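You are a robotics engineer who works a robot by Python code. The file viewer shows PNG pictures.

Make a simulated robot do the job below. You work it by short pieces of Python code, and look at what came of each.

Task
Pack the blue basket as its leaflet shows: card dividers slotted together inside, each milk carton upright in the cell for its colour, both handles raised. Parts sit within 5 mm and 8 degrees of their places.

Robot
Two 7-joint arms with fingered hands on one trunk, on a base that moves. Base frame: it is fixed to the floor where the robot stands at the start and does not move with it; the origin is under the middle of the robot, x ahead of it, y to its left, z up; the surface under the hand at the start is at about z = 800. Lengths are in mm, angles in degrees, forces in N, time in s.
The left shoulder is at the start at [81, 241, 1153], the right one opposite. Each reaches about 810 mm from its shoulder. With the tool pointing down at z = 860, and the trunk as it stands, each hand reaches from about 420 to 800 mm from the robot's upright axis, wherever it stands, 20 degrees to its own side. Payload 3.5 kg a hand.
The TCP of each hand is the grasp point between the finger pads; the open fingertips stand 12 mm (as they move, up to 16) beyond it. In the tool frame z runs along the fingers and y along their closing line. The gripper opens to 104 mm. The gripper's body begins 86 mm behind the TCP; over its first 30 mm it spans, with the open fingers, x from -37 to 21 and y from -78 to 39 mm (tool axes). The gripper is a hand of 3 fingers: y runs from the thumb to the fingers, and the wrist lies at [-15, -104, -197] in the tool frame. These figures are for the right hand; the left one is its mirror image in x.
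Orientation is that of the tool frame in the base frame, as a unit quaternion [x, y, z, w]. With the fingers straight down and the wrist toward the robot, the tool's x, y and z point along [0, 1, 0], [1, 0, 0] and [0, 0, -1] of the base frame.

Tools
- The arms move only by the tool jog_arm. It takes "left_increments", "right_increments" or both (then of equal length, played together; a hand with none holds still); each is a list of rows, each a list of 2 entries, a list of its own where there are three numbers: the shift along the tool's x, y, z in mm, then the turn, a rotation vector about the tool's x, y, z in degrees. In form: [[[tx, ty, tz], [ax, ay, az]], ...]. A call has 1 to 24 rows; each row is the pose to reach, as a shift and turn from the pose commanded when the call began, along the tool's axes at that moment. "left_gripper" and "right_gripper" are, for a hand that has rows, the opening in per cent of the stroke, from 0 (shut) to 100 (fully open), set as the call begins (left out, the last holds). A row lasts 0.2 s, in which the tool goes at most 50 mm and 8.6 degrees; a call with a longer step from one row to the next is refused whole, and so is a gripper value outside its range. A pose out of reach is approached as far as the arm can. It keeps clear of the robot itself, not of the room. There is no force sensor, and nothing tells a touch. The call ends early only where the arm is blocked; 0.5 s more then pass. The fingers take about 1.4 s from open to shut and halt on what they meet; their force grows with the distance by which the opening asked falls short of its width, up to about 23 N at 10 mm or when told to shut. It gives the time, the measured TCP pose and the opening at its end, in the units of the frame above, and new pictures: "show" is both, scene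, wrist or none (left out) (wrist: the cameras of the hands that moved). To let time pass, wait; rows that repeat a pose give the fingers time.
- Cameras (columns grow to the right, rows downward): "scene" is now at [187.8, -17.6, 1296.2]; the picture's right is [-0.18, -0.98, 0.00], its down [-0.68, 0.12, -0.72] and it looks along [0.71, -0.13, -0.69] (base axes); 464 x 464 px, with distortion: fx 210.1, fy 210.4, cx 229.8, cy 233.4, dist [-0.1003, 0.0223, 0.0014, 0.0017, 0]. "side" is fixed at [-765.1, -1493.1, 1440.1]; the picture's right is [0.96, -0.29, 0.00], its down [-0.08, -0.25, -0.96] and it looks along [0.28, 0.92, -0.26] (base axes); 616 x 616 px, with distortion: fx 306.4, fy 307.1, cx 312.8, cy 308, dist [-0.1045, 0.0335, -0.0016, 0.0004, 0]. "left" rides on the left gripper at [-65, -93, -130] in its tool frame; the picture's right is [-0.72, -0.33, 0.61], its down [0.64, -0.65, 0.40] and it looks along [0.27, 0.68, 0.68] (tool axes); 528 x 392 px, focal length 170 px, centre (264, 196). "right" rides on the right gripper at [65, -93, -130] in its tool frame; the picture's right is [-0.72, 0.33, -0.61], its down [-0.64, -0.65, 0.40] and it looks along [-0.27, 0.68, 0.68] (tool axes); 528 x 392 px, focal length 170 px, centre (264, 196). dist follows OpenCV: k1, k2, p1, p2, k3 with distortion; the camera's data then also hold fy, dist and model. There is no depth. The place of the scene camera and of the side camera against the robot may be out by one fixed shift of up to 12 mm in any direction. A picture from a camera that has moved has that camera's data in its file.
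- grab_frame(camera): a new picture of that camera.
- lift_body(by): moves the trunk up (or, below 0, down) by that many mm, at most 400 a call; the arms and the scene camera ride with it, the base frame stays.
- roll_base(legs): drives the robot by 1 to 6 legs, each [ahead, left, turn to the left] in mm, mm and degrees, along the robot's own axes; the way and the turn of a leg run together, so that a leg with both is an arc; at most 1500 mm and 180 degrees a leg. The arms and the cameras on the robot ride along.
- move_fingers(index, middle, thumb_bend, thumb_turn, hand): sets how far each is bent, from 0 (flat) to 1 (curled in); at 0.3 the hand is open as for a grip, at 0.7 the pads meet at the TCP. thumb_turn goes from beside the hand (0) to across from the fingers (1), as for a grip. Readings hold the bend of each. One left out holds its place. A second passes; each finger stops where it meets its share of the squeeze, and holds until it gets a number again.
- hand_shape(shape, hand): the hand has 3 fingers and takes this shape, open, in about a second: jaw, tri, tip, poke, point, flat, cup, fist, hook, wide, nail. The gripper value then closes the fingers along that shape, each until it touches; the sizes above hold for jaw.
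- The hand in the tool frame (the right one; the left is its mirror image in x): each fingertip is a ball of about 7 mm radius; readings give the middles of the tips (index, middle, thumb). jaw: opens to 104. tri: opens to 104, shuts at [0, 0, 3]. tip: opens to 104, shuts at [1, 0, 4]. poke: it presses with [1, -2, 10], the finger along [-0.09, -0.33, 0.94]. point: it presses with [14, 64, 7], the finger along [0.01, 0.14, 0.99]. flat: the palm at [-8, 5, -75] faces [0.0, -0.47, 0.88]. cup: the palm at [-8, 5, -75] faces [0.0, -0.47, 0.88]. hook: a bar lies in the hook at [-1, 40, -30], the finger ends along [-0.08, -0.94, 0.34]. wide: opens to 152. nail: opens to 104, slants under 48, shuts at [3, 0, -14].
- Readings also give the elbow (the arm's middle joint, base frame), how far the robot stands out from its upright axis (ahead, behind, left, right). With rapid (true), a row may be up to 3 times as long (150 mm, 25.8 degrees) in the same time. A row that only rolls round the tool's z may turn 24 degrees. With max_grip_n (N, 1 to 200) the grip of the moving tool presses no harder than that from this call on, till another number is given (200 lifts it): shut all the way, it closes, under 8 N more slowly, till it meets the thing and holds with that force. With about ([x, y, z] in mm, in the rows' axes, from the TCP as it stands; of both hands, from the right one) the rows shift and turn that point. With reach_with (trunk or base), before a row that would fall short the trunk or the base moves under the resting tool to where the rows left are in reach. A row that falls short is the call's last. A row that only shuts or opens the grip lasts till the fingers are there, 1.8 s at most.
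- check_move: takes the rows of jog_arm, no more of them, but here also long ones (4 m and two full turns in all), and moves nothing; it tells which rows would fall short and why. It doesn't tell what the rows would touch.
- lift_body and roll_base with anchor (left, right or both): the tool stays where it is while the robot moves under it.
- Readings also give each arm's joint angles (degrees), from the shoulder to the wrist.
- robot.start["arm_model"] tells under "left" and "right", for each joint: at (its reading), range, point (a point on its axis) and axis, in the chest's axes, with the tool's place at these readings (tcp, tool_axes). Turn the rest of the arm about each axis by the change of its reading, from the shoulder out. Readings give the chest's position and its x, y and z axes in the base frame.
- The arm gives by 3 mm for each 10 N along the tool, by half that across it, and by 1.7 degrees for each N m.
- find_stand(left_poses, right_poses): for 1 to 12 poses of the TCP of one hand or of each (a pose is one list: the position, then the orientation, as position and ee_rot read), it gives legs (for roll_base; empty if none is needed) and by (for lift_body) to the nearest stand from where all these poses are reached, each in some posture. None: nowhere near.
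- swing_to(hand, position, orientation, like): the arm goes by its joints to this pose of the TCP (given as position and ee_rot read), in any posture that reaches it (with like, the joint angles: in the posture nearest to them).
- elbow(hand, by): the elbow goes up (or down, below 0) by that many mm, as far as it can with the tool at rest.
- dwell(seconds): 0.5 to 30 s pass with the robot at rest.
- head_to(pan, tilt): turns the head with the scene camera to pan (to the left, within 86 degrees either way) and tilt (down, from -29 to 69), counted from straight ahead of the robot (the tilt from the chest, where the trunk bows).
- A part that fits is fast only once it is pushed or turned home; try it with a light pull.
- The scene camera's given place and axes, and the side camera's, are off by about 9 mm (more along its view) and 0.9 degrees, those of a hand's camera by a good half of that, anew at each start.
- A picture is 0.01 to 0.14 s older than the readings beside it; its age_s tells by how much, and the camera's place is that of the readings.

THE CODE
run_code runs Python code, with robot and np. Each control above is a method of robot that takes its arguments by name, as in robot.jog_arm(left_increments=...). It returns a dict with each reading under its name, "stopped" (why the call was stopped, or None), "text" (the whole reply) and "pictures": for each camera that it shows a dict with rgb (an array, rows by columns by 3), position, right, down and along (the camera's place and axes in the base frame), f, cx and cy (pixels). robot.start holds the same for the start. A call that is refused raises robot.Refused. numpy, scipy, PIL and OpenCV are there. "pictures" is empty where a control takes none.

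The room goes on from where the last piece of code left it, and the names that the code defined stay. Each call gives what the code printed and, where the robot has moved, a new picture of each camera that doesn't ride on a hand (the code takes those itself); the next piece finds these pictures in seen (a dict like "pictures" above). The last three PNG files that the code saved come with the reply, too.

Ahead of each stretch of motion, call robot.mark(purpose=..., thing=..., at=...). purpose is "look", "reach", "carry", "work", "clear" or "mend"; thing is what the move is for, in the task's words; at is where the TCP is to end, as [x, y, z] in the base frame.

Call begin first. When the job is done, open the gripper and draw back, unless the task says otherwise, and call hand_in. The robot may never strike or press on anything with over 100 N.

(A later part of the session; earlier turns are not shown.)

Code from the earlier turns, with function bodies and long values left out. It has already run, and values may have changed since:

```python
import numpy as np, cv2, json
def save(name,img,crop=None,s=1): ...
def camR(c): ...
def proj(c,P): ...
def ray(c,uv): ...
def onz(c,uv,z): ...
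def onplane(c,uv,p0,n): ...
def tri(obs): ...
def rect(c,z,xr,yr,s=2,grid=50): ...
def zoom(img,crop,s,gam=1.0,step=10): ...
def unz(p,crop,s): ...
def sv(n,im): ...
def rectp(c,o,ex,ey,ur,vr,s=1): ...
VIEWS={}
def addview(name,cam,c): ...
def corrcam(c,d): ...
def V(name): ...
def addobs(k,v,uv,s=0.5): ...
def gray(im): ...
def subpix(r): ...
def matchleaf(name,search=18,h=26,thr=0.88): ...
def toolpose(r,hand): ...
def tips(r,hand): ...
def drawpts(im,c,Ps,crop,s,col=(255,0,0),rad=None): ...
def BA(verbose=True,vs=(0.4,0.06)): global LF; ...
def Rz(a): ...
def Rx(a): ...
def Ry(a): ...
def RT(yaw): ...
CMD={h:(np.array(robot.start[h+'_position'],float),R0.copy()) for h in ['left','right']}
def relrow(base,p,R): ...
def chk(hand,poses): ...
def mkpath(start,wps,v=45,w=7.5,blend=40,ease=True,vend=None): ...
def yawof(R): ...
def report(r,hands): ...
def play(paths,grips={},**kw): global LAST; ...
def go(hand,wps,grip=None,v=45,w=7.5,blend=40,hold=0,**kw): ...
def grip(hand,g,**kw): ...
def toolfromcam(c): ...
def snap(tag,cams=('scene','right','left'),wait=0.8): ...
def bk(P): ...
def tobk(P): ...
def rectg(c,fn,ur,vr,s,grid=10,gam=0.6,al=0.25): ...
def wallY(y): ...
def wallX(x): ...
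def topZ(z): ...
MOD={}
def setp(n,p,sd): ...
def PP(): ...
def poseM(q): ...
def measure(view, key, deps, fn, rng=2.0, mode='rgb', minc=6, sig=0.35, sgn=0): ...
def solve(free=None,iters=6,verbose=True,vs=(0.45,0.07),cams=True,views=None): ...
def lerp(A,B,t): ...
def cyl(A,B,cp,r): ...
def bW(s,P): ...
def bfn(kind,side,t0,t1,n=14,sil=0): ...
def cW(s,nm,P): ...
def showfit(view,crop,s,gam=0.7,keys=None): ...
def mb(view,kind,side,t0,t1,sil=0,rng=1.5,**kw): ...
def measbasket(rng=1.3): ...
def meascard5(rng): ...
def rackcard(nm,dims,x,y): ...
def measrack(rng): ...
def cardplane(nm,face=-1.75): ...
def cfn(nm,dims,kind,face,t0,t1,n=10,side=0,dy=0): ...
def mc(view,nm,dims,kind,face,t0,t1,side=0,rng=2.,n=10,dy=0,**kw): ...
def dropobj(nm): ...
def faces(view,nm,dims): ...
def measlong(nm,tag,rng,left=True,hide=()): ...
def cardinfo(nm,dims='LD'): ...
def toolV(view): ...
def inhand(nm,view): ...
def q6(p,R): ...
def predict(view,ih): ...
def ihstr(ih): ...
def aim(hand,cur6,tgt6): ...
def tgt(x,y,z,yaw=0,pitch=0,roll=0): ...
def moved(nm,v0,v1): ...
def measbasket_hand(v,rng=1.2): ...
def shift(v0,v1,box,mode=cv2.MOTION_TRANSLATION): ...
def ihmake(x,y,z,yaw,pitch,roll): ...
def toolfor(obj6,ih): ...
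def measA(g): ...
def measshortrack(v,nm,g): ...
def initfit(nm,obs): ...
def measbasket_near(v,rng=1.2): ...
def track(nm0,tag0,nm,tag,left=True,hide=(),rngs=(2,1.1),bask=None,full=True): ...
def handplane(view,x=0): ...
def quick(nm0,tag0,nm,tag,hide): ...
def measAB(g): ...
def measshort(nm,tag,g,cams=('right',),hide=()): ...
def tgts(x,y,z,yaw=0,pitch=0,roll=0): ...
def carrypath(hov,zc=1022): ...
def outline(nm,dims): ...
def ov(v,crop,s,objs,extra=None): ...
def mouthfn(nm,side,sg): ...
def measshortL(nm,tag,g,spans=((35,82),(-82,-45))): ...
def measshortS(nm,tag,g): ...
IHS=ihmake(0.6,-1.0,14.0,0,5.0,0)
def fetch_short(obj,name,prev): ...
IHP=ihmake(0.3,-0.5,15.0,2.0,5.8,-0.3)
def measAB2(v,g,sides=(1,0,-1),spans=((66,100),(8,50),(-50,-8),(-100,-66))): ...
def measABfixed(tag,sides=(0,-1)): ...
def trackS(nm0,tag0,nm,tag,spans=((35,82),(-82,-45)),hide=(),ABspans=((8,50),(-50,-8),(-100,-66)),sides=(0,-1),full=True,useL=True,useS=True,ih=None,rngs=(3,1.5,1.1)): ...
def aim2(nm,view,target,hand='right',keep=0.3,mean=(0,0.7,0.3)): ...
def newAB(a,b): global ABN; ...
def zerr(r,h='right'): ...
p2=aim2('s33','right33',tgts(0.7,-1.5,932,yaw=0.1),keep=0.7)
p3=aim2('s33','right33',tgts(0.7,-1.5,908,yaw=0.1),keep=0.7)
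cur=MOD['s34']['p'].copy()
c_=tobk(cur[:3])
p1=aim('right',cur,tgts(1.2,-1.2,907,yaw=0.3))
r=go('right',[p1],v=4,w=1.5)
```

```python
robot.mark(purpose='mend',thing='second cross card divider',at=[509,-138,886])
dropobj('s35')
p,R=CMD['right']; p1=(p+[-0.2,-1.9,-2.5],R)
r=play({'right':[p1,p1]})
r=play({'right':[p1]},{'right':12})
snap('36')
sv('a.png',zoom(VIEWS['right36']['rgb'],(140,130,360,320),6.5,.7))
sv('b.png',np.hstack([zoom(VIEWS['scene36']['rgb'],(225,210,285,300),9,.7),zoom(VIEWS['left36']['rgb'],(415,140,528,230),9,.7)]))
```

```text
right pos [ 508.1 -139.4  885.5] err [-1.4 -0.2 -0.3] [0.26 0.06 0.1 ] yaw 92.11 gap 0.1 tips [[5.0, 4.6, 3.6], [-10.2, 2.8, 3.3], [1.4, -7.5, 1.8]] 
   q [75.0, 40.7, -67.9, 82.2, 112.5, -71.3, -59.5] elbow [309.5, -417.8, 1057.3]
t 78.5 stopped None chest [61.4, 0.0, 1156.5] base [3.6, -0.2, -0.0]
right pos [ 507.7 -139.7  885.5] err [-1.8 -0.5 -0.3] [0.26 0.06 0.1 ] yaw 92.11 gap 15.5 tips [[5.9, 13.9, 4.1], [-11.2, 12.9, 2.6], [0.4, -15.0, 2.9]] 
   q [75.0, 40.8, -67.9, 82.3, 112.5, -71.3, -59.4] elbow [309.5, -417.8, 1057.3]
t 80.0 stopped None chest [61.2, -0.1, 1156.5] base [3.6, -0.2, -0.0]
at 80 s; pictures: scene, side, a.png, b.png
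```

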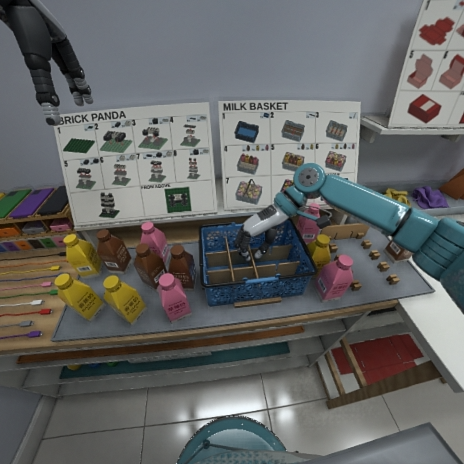

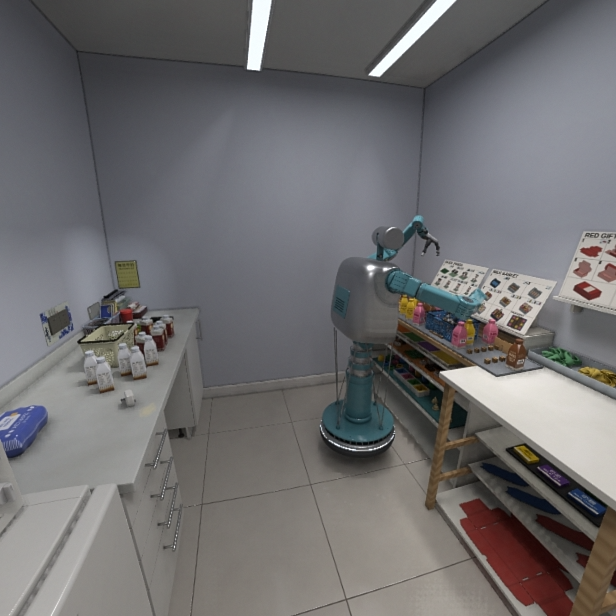

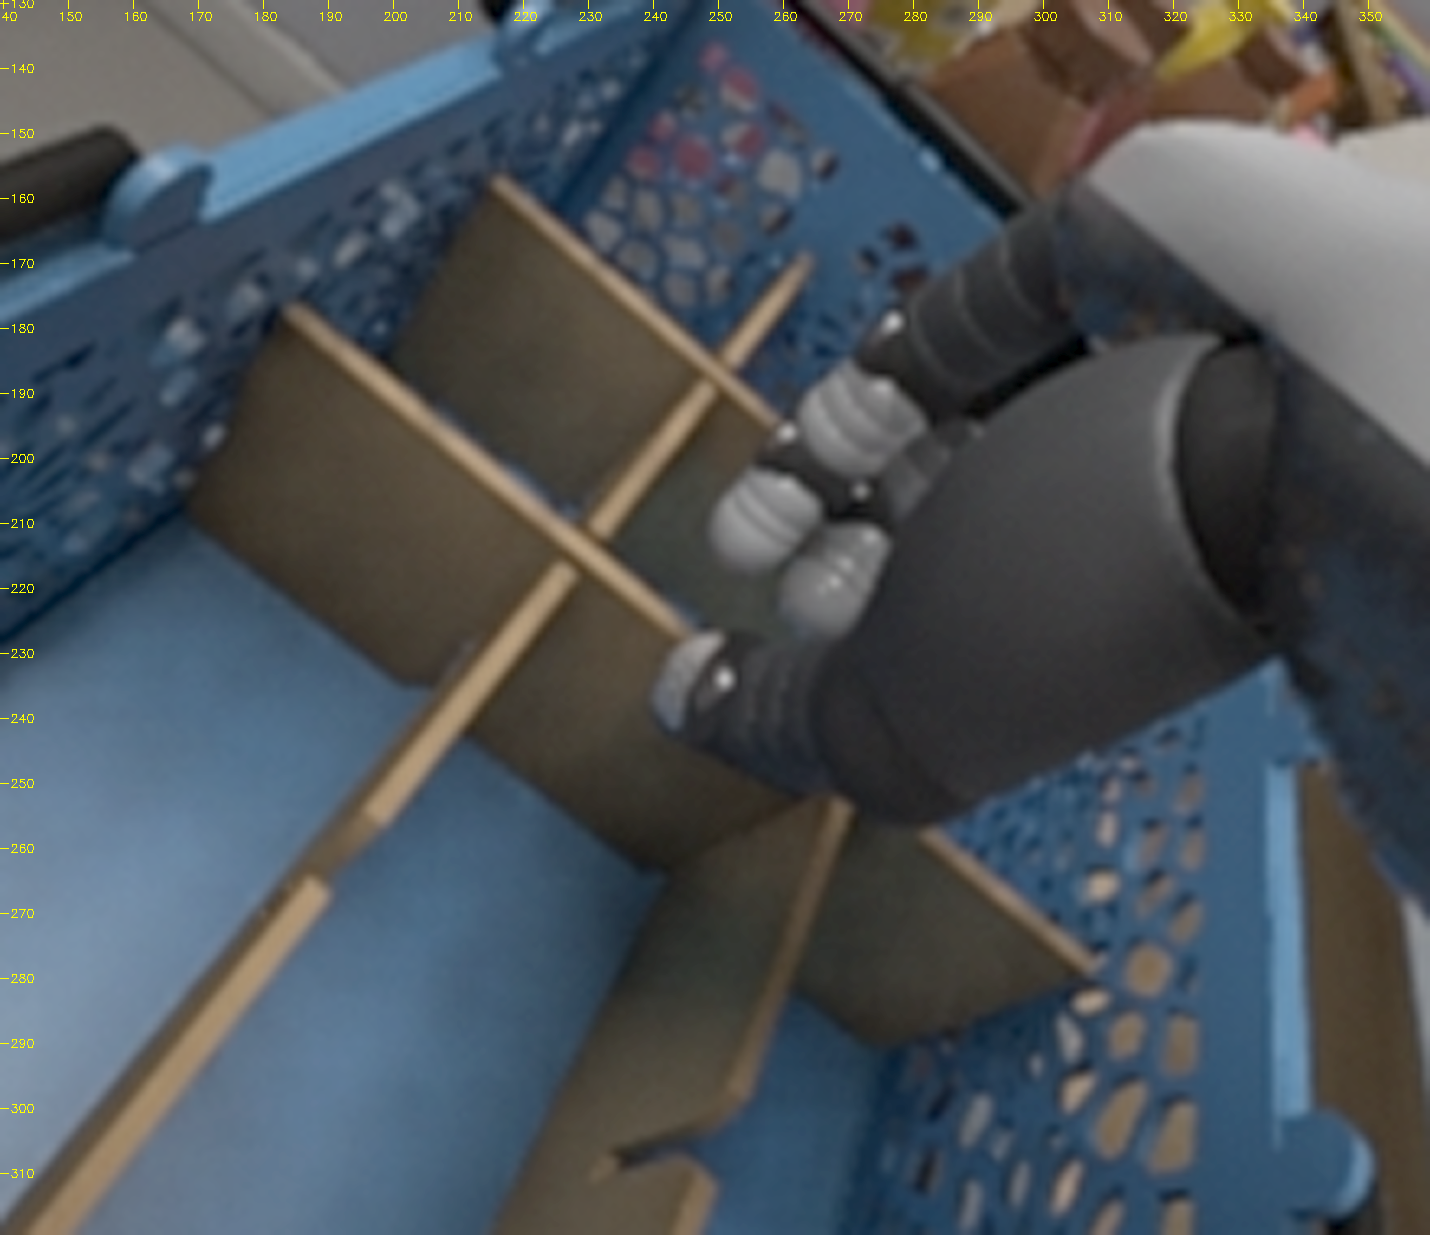

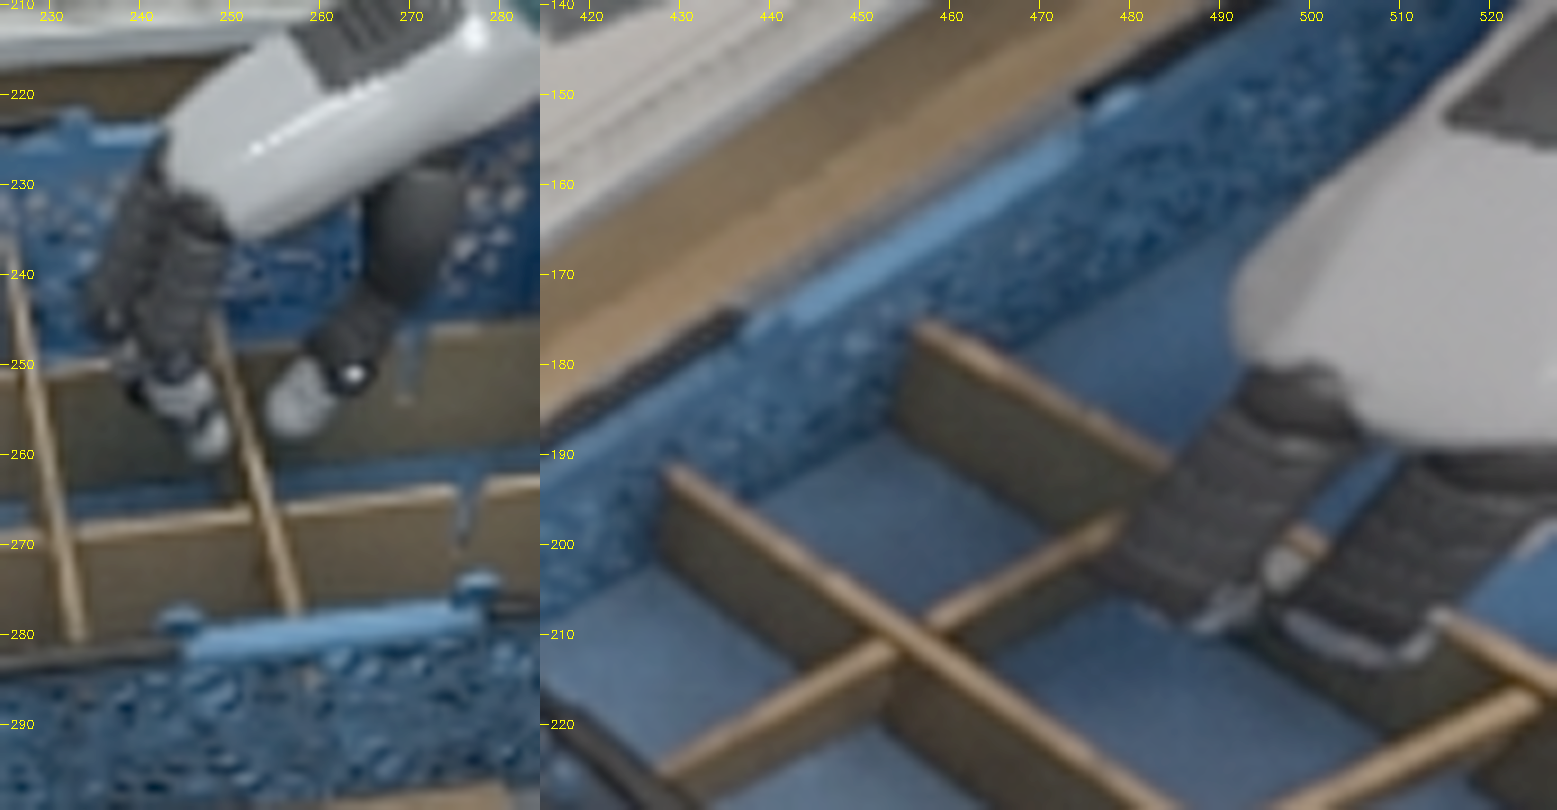

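```python
import inspect
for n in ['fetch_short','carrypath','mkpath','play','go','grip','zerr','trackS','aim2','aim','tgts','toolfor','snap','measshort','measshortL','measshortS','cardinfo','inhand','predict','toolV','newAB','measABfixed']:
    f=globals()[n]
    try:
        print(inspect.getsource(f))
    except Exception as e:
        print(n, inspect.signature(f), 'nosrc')
print(CMD['right'][0], IHP)
```

```text
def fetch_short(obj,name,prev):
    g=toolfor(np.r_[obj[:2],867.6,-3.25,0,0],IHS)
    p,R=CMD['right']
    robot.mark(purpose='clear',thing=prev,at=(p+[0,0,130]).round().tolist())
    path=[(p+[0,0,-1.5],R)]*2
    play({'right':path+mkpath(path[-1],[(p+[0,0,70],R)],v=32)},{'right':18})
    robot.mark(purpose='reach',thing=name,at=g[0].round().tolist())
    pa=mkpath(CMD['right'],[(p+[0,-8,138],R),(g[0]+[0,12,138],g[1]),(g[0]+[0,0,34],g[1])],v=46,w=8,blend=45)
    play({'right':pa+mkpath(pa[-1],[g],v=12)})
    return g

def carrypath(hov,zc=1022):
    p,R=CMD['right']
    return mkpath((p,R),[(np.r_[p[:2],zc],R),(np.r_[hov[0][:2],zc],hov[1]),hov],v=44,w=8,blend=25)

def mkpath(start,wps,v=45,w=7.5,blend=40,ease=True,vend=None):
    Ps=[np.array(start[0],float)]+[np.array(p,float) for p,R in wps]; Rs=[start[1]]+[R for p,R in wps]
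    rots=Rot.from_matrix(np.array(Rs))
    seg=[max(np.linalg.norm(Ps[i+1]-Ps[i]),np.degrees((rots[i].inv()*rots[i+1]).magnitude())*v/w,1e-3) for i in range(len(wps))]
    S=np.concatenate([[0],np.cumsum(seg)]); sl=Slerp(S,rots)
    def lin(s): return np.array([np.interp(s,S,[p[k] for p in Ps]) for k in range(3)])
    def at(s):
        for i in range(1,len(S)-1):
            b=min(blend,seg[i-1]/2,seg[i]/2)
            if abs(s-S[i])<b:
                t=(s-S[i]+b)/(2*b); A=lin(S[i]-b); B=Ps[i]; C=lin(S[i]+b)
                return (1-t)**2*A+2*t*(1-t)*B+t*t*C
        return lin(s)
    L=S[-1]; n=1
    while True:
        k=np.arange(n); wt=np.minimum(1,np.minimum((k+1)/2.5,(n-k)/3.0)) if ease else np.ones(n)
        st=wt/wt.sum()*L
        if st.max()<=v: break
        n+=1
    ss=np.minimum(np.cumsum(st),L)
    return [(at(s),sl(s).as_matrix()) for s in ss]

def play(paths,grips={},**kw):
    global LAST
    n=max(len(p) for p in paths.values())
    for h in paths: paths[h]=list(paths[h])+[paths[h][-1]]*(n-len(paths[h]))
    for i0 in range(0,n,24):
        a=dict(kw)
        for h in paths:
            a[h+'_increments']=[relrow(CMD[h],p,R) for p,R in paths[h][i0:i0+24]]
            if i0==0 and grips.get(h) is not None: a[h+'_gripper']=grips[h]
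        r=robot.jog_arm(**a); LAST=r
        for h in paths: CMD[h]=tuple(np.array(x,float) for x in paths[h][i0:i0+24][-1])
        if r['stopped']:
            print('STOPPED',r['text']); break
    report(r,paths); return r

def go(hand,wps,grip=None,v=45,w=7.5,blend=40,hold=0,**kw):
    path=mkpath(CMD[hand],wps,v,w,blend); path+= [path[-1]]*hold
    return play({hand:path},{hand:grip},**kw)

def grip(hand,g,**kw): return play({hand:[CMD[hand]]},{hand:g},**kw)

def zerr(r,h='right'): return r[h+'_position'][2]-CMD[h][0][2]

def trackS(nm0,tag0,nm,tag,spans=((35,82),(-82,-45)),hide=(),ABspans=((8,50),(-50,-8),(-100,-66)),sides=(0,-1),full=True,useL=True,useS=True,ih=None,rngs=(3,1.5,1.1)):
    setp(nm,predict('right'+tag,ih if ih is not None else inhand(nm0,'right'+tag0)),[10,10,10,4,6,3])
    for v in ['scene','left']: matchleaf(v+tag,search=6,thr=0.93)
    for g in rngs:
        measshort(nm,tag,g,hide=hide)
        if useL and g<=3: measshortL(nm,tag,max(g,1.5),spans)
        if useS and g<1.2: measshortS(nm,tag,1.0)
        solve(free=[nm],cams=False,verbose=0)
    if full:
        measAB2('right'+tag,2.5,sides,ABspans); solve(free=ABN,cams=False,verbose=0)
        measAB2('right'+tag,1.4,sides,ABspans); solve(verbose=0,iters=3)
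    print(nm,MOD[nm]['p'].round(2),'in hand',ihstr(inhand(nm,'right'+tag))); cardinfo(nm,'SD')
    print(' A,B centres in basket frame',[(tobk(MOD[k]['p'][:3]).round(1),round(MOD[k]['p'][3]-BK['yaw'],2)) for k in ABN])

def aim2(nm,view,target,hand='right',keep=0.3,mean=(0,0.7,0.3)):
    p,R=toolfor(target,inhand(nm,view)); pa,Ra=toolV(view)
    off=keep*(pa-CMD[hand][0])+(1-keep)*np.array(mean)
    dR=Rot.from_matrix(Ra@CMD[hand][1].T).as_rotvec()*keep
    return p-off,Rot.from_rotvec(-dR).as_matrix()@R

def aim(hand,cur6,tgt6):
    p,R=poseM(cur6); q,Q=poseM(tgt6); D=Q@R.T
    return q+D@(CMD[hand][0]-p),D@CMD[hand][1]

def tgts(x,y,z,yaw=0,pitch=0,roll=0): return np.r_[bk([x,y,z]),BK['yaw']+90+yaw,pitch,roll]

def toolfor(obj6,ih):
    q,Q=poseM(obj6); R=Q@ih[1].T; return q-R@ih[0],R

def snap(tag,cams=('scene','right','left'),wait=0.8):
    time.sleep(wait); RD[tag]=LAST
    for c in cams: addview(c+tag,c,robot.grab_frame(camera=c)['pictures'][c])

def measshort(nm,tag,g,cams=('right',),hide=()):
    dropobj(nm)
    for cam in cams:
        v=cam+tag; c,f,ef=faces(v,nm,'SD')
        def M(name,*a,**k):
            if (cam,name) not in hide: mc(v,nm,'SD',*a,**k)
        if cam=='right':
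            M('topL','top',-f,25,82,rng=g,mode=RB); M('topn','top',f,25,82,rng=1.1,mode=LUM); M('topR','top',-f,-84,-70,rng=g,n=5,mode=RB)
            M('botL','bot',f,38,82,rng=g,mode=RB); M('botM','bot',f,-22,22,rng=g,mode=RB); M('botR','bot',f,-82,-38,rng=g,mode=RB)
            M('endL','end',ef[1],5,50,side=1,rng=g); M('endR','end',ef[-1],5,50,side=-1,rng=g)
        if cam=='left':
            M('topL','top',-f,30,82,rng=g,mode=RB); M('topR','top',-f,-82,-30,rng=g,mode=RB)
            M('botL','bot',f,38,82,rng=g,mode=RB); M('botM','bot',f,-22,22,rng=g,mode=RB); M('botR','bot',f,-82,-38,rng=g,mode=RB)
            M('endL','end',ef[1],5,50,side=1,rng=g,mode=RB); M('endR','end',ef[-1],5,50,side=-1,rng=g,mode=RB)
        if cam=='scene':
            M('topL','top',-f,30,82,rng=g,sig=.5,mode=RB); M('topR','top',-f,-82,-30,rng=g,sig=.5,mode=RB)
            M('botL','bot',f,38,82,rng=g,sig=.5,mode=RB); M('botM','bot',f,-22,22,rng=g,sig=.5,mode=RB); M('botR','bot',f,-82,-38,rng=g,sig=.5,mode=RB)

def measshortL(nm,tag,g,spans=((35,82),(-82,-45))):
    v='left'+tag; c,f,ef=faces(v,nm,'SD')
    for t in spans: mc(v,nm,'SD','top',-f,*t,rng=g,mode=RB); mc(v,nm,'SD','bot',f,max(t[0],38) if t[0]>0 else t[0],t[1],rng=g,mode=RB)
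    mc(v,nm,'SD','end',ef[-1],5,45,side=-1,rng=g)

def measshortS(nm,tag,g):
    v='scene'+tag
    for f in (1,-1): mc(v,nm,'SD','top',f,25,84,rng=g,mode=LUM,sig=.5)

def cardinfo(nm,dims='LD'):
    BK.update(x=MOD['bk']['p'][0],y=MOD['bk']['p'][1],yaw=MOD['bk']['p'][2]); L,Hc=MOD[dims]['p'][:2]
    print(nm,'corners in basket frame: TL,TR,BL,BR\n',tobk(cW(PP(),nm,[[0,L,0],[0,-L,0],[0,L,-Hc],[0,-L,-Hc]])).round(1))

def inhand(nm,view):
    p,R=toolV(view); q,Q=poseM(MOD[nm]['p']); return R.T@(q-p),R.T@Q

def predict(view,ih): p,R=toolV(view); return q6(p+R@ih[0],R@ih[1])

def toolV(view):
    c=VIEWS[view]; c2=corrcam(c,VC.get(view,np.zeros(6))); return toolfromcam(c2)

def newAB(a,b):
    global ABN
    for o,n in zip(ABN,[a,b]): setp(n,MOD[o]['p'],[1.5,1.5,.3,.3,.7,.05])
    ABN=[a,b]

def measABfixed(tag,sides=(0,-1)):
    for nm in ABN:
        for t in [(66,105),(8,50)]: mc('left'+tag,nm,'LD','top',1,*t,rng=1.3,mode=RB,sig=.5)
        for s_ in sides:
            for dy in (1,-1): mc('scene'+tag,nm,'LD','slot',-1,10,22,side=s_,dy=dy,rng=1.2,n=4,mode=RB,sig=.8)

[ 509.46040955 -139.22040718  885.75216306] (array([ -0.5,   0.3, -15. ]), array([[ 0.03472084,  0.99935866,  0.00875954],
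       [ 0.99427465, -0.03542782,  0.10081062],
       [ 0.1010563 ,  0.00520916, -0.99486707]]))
at 80 s; pictures: none, as the robot has not moved
```

```python
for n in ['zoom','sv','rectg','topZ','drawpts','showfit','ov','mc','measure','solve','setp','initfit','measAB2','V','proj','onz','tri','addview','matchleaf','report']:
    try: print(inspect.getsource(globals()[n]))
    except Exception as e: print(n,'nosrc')
sv('a',zoom(VIEWS['scene36']['rgb'],(0,0,464,464),2))
sv('b',zoom(VIEWS['right36']['rgb'],(0,0,528,392),2))
sv('c',zoom(VIEWS['left36']['rgb'],(0,0,528,392),2))
print(IHS)
```

```text
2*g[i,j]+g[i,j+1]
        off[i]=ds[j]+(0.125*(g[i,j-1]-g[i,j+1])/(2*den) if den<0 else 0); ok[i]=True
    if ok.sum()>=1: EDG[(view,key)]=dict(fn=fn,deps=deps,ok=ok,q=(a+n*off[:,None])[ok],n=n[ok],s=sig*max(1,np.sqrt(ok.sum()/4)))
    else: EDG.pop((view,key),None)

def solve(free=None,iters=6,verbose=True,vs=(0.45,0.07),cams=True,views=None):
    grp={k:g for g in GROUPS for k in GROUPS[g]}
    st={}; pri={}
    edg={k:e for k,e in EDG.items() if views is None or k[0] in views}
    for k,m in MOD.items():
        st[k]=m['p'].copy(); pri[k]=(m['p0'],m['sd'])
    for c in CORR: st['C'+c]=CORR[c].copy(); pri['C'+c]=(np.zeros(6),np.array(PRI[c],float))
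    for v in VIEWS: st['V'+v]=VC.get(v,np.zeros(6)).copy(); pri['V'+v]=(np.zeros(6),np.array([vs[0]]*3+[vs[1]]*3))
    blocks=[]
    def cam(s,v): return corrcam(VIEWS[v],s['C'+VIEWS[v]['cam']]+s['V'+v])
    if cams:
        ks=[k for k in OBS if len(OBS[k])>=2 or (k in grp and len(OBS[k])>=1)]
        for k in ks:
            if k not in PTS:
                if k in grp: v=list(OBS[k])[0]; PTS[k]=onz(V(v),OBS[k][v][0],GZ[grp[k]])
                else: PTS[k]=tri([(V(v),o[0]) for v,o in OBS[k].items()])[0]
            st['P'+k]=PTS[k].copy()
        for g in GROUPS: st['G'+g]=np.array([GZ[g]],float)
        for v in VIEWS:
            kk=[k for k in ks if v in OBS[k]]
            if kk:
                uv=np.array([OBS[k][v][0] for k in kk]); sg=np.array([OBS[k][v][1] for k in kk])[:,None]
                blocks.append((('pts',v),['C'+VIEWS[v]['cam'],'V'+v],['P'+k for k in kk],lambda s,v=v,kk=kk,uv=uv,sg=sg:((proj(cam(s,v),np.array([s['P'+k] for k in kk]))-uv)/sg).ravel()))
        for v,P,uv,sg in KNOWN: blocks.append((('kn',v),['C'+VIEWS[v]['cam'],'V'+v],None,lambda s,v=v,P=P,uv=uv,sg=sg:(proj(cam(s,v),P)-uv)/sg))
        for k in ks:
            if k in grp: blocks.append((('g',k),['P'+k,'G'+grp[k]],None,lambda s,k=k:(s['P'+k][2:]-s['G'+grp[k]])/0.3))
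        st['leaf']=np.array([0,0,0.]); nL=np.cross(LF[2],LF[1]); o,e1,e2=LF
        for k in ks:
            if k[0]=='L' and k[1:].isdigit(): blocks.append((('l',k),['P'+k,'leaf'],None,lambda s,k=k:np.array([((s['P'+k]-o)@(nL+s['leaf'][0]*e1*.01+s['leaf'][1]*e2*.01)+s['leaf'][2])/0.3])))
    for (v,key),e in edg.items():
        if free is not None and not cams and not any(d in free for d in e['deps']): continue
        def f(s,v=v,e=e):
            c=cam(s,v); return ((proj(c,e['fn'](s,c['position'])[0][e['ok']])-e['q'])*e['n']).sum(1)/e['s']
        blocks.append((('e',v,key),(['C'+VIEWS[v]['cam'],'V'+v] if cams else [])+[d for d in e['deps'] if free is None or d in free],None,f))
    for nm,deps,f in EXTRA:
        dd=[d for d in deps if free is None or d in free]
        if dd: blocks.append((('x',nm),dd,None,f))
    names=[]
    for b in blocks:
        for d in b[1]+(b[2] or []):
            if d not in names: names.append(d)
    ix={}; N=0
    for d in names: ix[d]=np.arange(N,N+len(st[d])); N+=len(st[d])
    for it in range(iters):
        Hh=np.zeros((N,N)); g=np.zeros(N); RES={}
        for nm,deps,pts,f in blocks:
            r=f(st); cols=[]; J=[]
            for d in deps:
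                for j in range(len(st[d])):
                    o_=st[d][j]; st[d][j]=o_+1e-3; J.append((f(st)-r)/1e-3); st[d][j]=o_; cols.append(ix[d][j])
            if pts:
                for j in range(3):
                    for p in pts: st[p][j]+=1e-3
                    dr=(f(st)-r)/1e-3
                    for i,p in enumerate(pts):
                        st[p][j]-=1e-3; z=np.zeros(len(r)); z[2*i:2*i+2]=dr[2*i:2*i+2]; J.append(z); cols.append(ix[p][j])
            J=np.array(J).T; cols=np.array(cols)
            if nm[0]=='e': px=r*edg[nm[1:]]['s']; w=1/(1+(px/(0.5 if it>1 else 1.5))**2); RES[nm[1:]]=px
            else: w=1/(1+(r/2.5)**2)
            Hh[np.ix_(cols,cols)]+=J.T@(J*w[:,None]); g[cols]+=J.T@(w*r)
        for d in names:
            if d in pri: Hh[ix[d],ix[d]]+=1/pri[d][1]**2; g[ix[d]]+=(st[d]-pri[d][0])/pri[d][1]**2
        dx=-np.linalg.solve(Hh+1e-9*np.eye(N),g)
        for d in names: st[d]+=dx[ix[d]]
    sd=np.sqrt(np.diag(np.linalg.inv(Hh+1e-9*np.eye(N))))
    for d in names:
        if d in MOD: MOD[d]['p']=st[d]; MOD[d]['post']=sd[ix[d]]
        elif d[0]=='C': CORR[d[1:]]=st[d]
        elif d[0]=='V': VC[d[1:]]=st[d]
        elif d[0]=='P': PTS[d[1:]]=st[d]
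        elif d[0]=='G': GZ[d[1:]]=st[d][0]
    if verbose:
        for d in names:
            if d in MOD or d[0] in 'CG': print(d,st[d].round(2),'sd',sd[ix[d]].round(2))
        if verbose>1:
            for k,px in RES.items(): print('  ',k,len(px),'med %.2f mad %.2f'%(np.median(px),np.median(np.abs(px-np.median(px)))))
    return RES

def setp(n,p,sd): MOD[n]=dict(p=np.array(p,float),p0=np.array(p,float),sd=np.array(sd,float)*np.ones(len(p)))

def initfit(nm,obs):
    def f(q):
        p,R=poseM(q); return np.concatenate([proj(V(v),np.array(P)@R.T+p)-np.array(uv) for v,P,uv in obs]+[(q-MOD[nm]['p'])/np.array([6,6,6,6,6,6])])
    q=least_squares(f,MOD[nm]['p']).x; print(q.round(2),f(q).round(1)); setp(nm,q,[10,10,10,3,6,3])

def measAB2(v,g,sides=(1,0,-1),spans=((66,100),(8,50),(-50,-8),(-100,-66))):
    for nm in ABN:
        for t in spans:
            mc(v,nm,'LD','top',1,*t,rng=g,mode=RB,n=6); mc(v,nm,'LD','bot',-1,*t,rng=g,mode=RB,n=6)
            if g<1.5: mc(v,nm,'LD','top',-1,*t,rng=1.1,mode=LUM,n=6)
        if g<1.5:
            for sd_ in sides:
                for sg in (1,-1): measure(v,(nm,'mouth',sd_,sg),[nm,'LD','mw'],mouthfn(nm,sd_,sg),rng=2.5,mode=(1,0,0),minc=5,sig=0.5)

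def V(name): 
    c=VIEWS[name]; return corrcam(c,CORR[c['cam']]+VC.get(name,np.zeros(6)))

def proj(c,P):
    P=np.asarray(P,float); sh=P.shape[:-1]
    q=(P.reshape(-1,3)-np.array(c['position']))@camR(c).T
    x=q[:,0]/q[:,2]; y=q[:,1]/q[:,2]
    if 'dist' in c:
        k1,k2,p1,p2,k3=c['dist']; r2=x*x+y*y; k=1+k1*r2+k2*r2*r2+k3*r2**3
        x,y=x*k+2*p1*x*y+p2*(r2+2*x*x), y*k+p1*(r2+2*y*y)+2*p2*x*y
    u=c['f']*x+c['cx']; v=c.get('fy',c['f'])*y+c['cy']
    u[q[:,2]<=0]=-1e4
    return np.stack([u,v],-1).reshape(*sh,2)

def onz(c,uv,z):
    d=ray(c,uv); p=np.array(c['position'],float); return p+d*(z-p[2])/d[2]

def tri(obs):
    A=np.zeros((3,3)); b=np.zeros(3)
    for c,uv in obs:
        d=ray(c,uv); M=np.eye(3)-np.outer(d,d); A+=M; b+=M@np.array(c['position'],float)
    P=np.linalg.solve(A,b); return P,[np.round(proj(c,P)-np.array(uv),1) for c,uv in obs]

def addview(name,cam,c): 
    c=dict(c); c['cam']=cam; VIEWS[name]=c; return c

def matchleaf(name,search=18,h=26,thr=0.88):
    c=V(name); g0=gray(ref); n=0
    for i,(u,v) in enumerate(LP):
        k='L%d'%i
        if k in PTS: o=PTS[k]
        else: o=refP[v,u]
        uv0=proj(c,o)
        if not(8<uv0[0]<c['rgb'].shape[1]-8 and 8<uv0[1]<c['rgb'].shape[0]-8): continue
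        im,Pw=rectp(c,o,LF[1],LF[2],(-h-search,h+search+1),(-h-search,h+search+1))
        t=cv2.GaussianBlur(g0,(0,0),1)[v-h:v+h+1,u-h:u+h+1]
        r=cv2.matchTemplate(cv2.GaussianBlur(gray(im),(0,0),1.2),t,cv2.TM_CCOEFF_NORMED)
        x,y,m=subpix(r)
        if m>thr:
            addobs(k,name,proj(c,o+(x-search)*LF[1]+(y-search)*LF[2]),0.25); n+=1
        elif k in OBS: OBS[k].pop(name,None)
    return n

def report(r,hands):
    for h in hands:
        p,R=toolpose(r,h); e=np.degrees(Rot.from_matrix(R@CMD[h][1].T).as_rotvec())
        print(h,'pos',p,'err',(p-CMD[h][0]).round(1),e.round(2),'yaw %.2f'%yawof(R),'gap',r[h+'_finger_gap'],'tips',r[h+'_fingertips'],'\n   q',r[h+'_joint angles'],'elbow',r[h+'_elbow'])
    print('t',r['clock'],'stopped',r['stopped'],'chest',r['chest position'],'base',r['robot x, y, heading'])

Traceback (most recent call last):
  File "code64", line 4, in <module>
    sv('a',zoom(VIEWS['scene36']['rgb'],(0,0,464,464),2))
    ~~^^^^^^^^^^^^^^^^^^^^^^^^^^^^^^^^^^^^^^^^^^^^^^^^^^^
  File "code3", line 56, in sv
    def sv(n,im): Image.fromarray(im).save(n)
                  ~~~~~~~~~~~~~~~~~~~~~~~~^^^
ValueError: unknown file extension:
at 80 s; pictures: none, as the robot has not moved
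```

```python
sv('a.png',zoom(VIEWS['scene36']['rgb'],(0,0,464,464),2))
sv('b.png',zoom(VIEWS['right36']['rgb'],(0,0,528,392),2))
sv('c.png',zoom(VIEWS['left36']['rgb'],(0,0,528,392),2))
print(IHS)
```

```text
(array([ -1. ,   0.6, -14. ]), array([[ 0.        ,  1.        ,  0.        ],
       [ 0.9961947 ,  0.        ,  0.08715574],
       [ 0.08715574,  0.        , -0.9961947 ]]))
at 80 s; pictures: a.png, b.png, c.png
```

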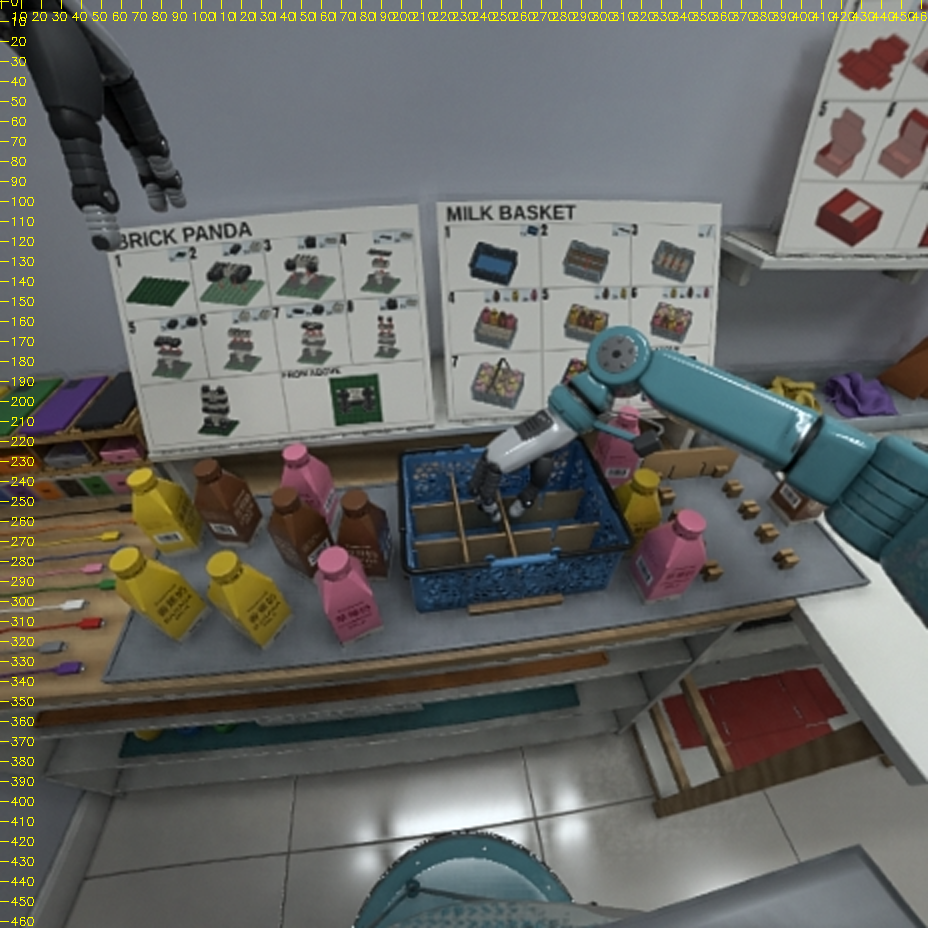

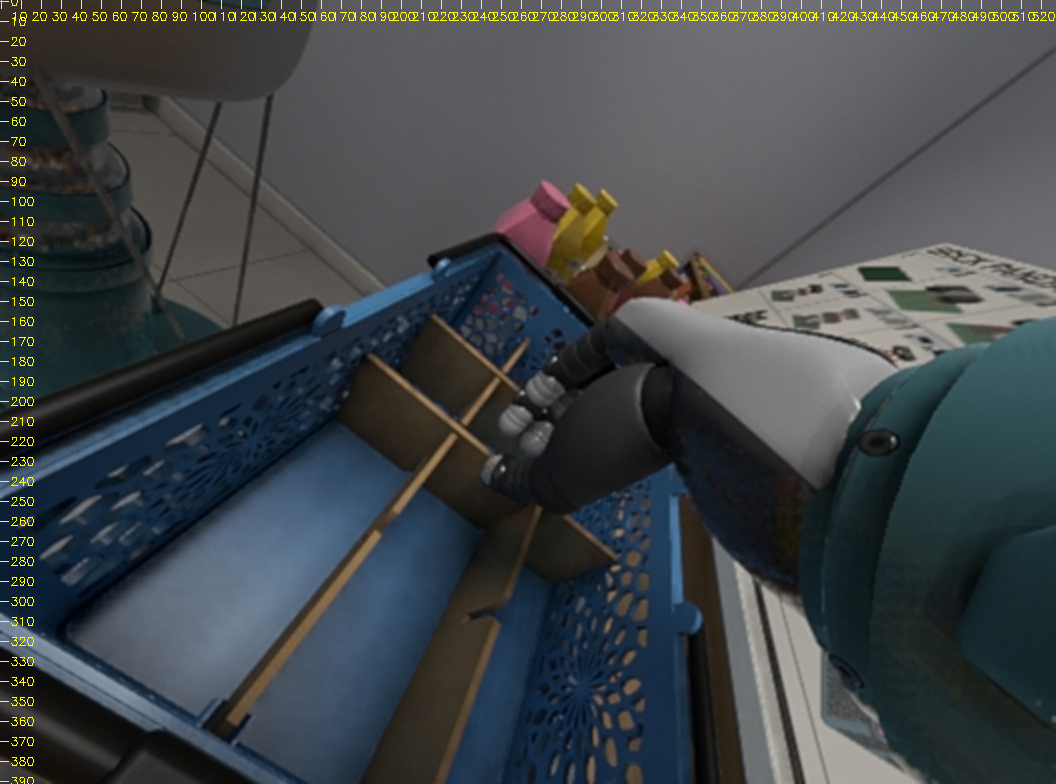

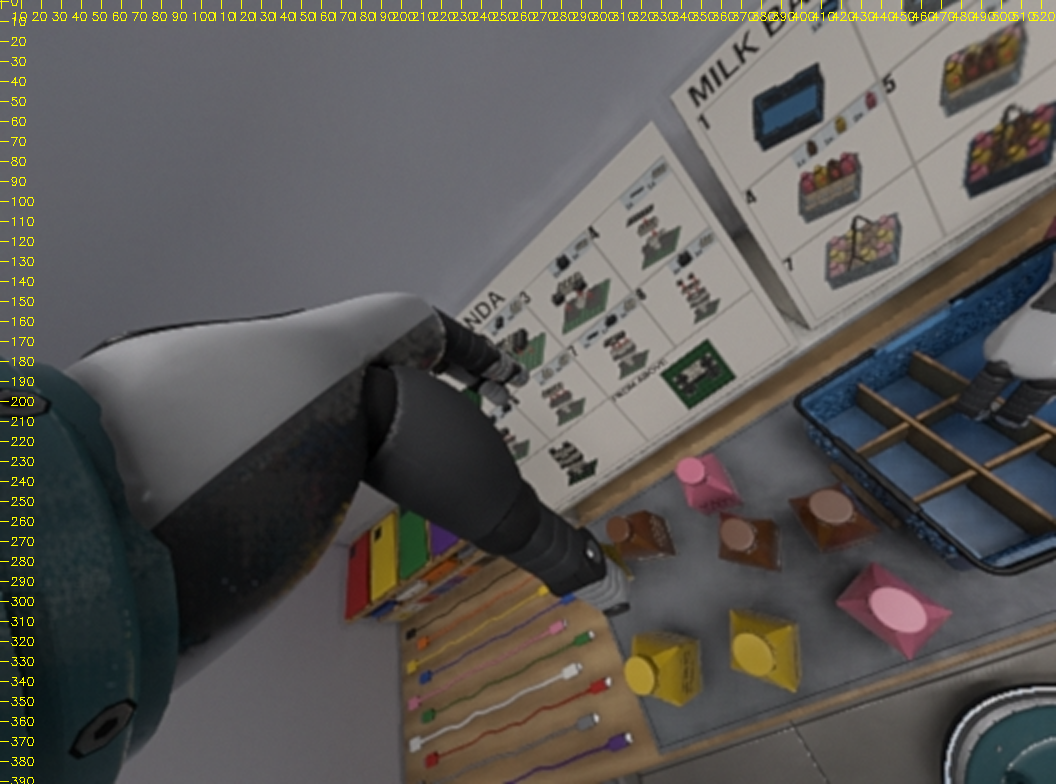

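```python
g=toolfor(np.r_[583.7,-470.7,867.6,-3.25,0,0],IHS)
p,R=CMD['right']
robot.mark(purpose='clear',thing='second cross card divider',at=(p+[0,0,130]).round().tolist())
play({'right':mkpath((p,R),[(p+[0,0,70],R)],v=32)},{'right':18})
robot.mark(purpose='reach',thing='third cross card divider',at=g[0].round().tolist())
pa=mkpath(CMD['right'],[(p+[0,-8,138],R),(g[0]+[0,12,138],g[1]),(g[0]+[0,0,34],g[1])],v=46,w=8,blend=45)
play({'right':pa+mkpath(pa[-1],[g],v=12)})
snap('37')
sv('a.png',zoom(VIEWS['scene37']['rgb'],(190,180,420,320),4))
sv('b.png',zoom(VIEWS['right37']['rgb'],(100,80,420,330),3))
sv('c.png',zoom(VIEWS['left37']['rgb'],(380,120,528,300),5))
```

```text
right pos [ 508.4 -138.6  955.4] err [-1.1  0.6 -0.4] [0.03 0.17 0.12] yaw 92.11 gap 21.0 tips [[5.9, 15.9, 3.9], [-11.0, 15.7, 4.3], [-0.1, -17.5, 2.3]] 
   q [81.2, 41.4, -64.6, 84.5, 114.3, -77.0, -52.9] elbow [318.0, -422.1, 1089.3]
t 81.3 stopped None chest [61.2, -0.1, 1156.5] base [3.6, -0.2, -0.0]
right pos [ 582.7 -468.3  854.4] err [-1.7  1.4  0.8] [ 0.13 -0.19  0.17] yaw -3.09 gap 21.1 tips [[5.9, 15.9, 3.9], [-11.0, 15.7, 4.3], [0.1, -16.4, 3.2]] 
   q [72.3, 71.8, -75.2, 86.7, 63.2, -38.8, 28.4] elbow [191.5, -518.9, 1100.6]
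t 86.1 stopped None chest [61.4, -0.1, 1156.3] base [3.6, -0.2, -0.0]
at 86 s; pictures: scene, side, a.png, b.png, c.png
```

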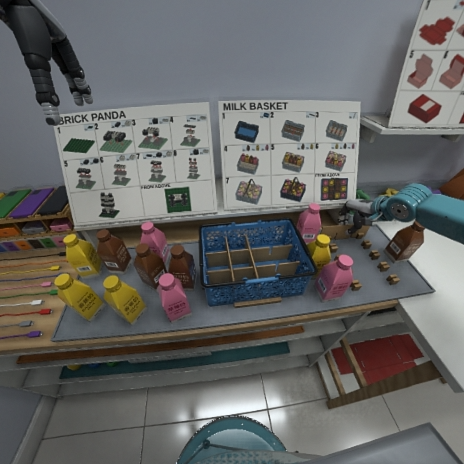

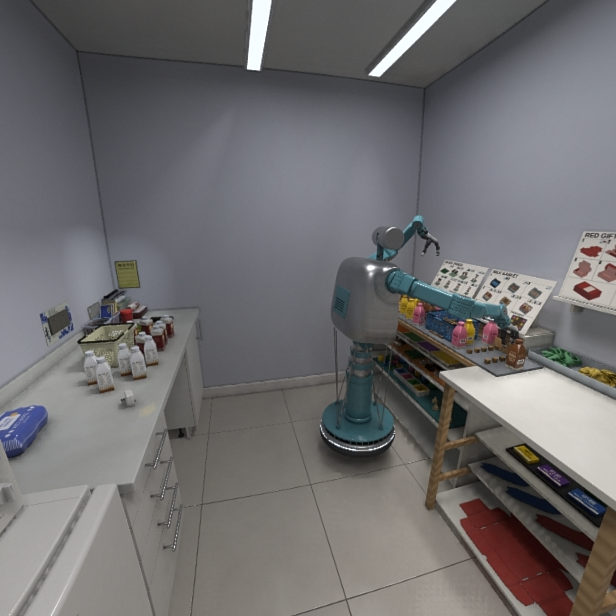

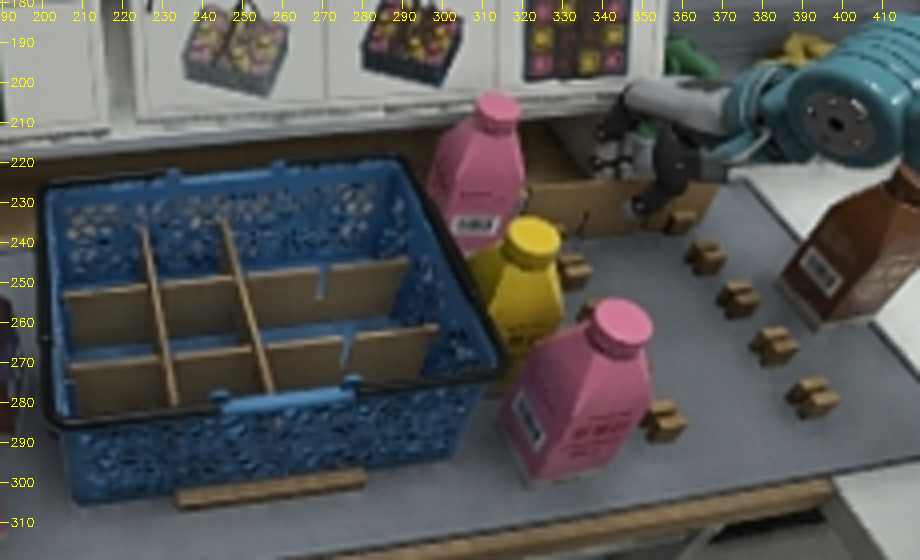

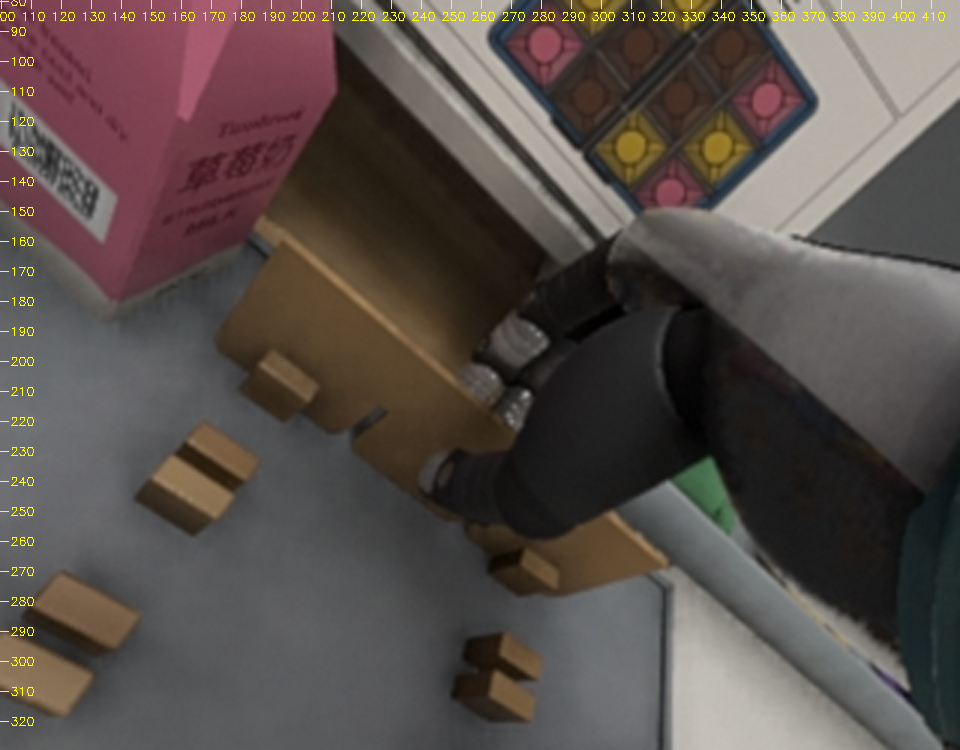

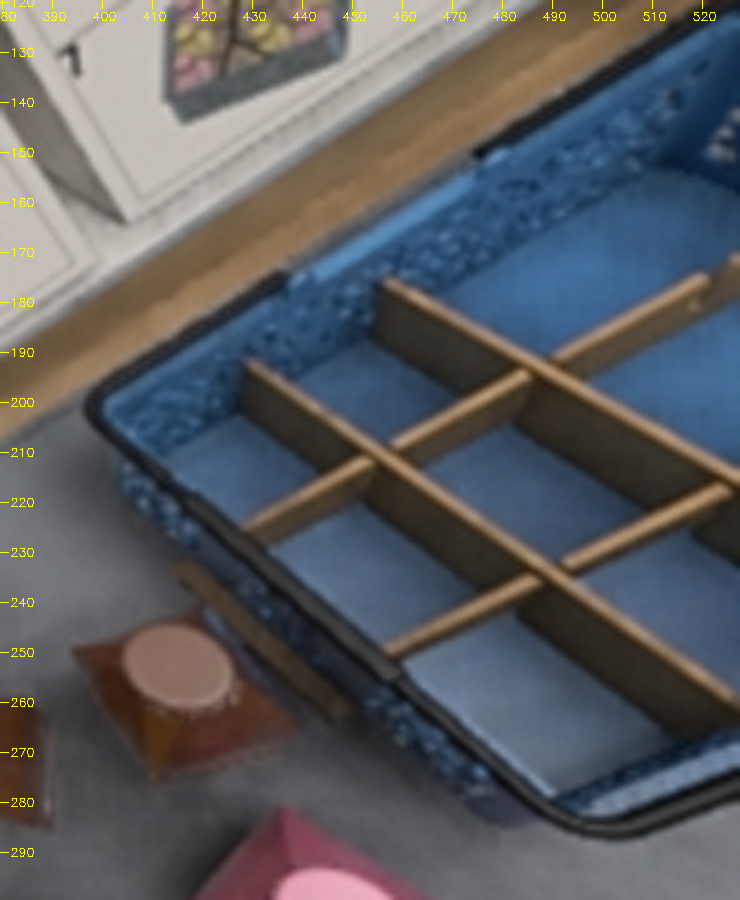

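```python
grip('right',0)
hov=toolfor(tgts(0.7,-60.3,980),IHP)
robot.mark(purpose='carry',thing='third cross card divider',at=toolfor(tgts(0.7,-60.3,872),IHP)[0].round().tolist())
play({'right':carrypath(hov)})
snap('38')
print([k for k in MOD if k[0] in 'CDE'])
sv('a.png',zoom(VIEWS['scene38']['rgb'],(190,150,340,310),6))
sv('b.png',zoom(VIEWS['right38']['rgb'],(20,100,420,392),2.6))
sv('c.png',zoom(VIEWS['left38']['rgb'],(380,100,528,300),5))
```

```text
right pos [ 582.6 -468.7  854.5] err [-1.8  1.   0.9] [ 0.14 -0.03  0.01] yaw -3.25 gap 0.6 tips [[12.4, 3.3, 3.1], [-12.3, 3.9, 3.6], [1.9, -9.0, 2.4]] 
   q [72.3, 71.8, -75.2, 86.7, 63.1, -38.9, 28.6] elbow [191.5, -518.9, 1100.6]
t 87.9 stopped None chest [61.2, -0.2, 1156.3] base [3.6, -0.2, -0.0]
right pos [ 506.7 -196.   966.4] err [-0.4 -1.   1.3] [-0.07 -0.01  0.13] yaw 84.81 gap 1.3 tips [[4.5, 5.0, 2.6], [-11.1, 3.8, 3.2], [-0.3, -7.0, 1.5]] 
   q [82.7, 52.9, -65.9, 93.8, 112.1, -71.8, -48.9] elbow [278.6, -462.2, 1105.5]
t 92.0 stopped None chest [62.0, -0.3, 1156.0] base [3.6, -0.2, -0.0]
['D4', 'D2', 'D3', 'D5', 'D1', 'D1b']
at 92 s; pictures: scene, side, a.png, b.png, c.png
```

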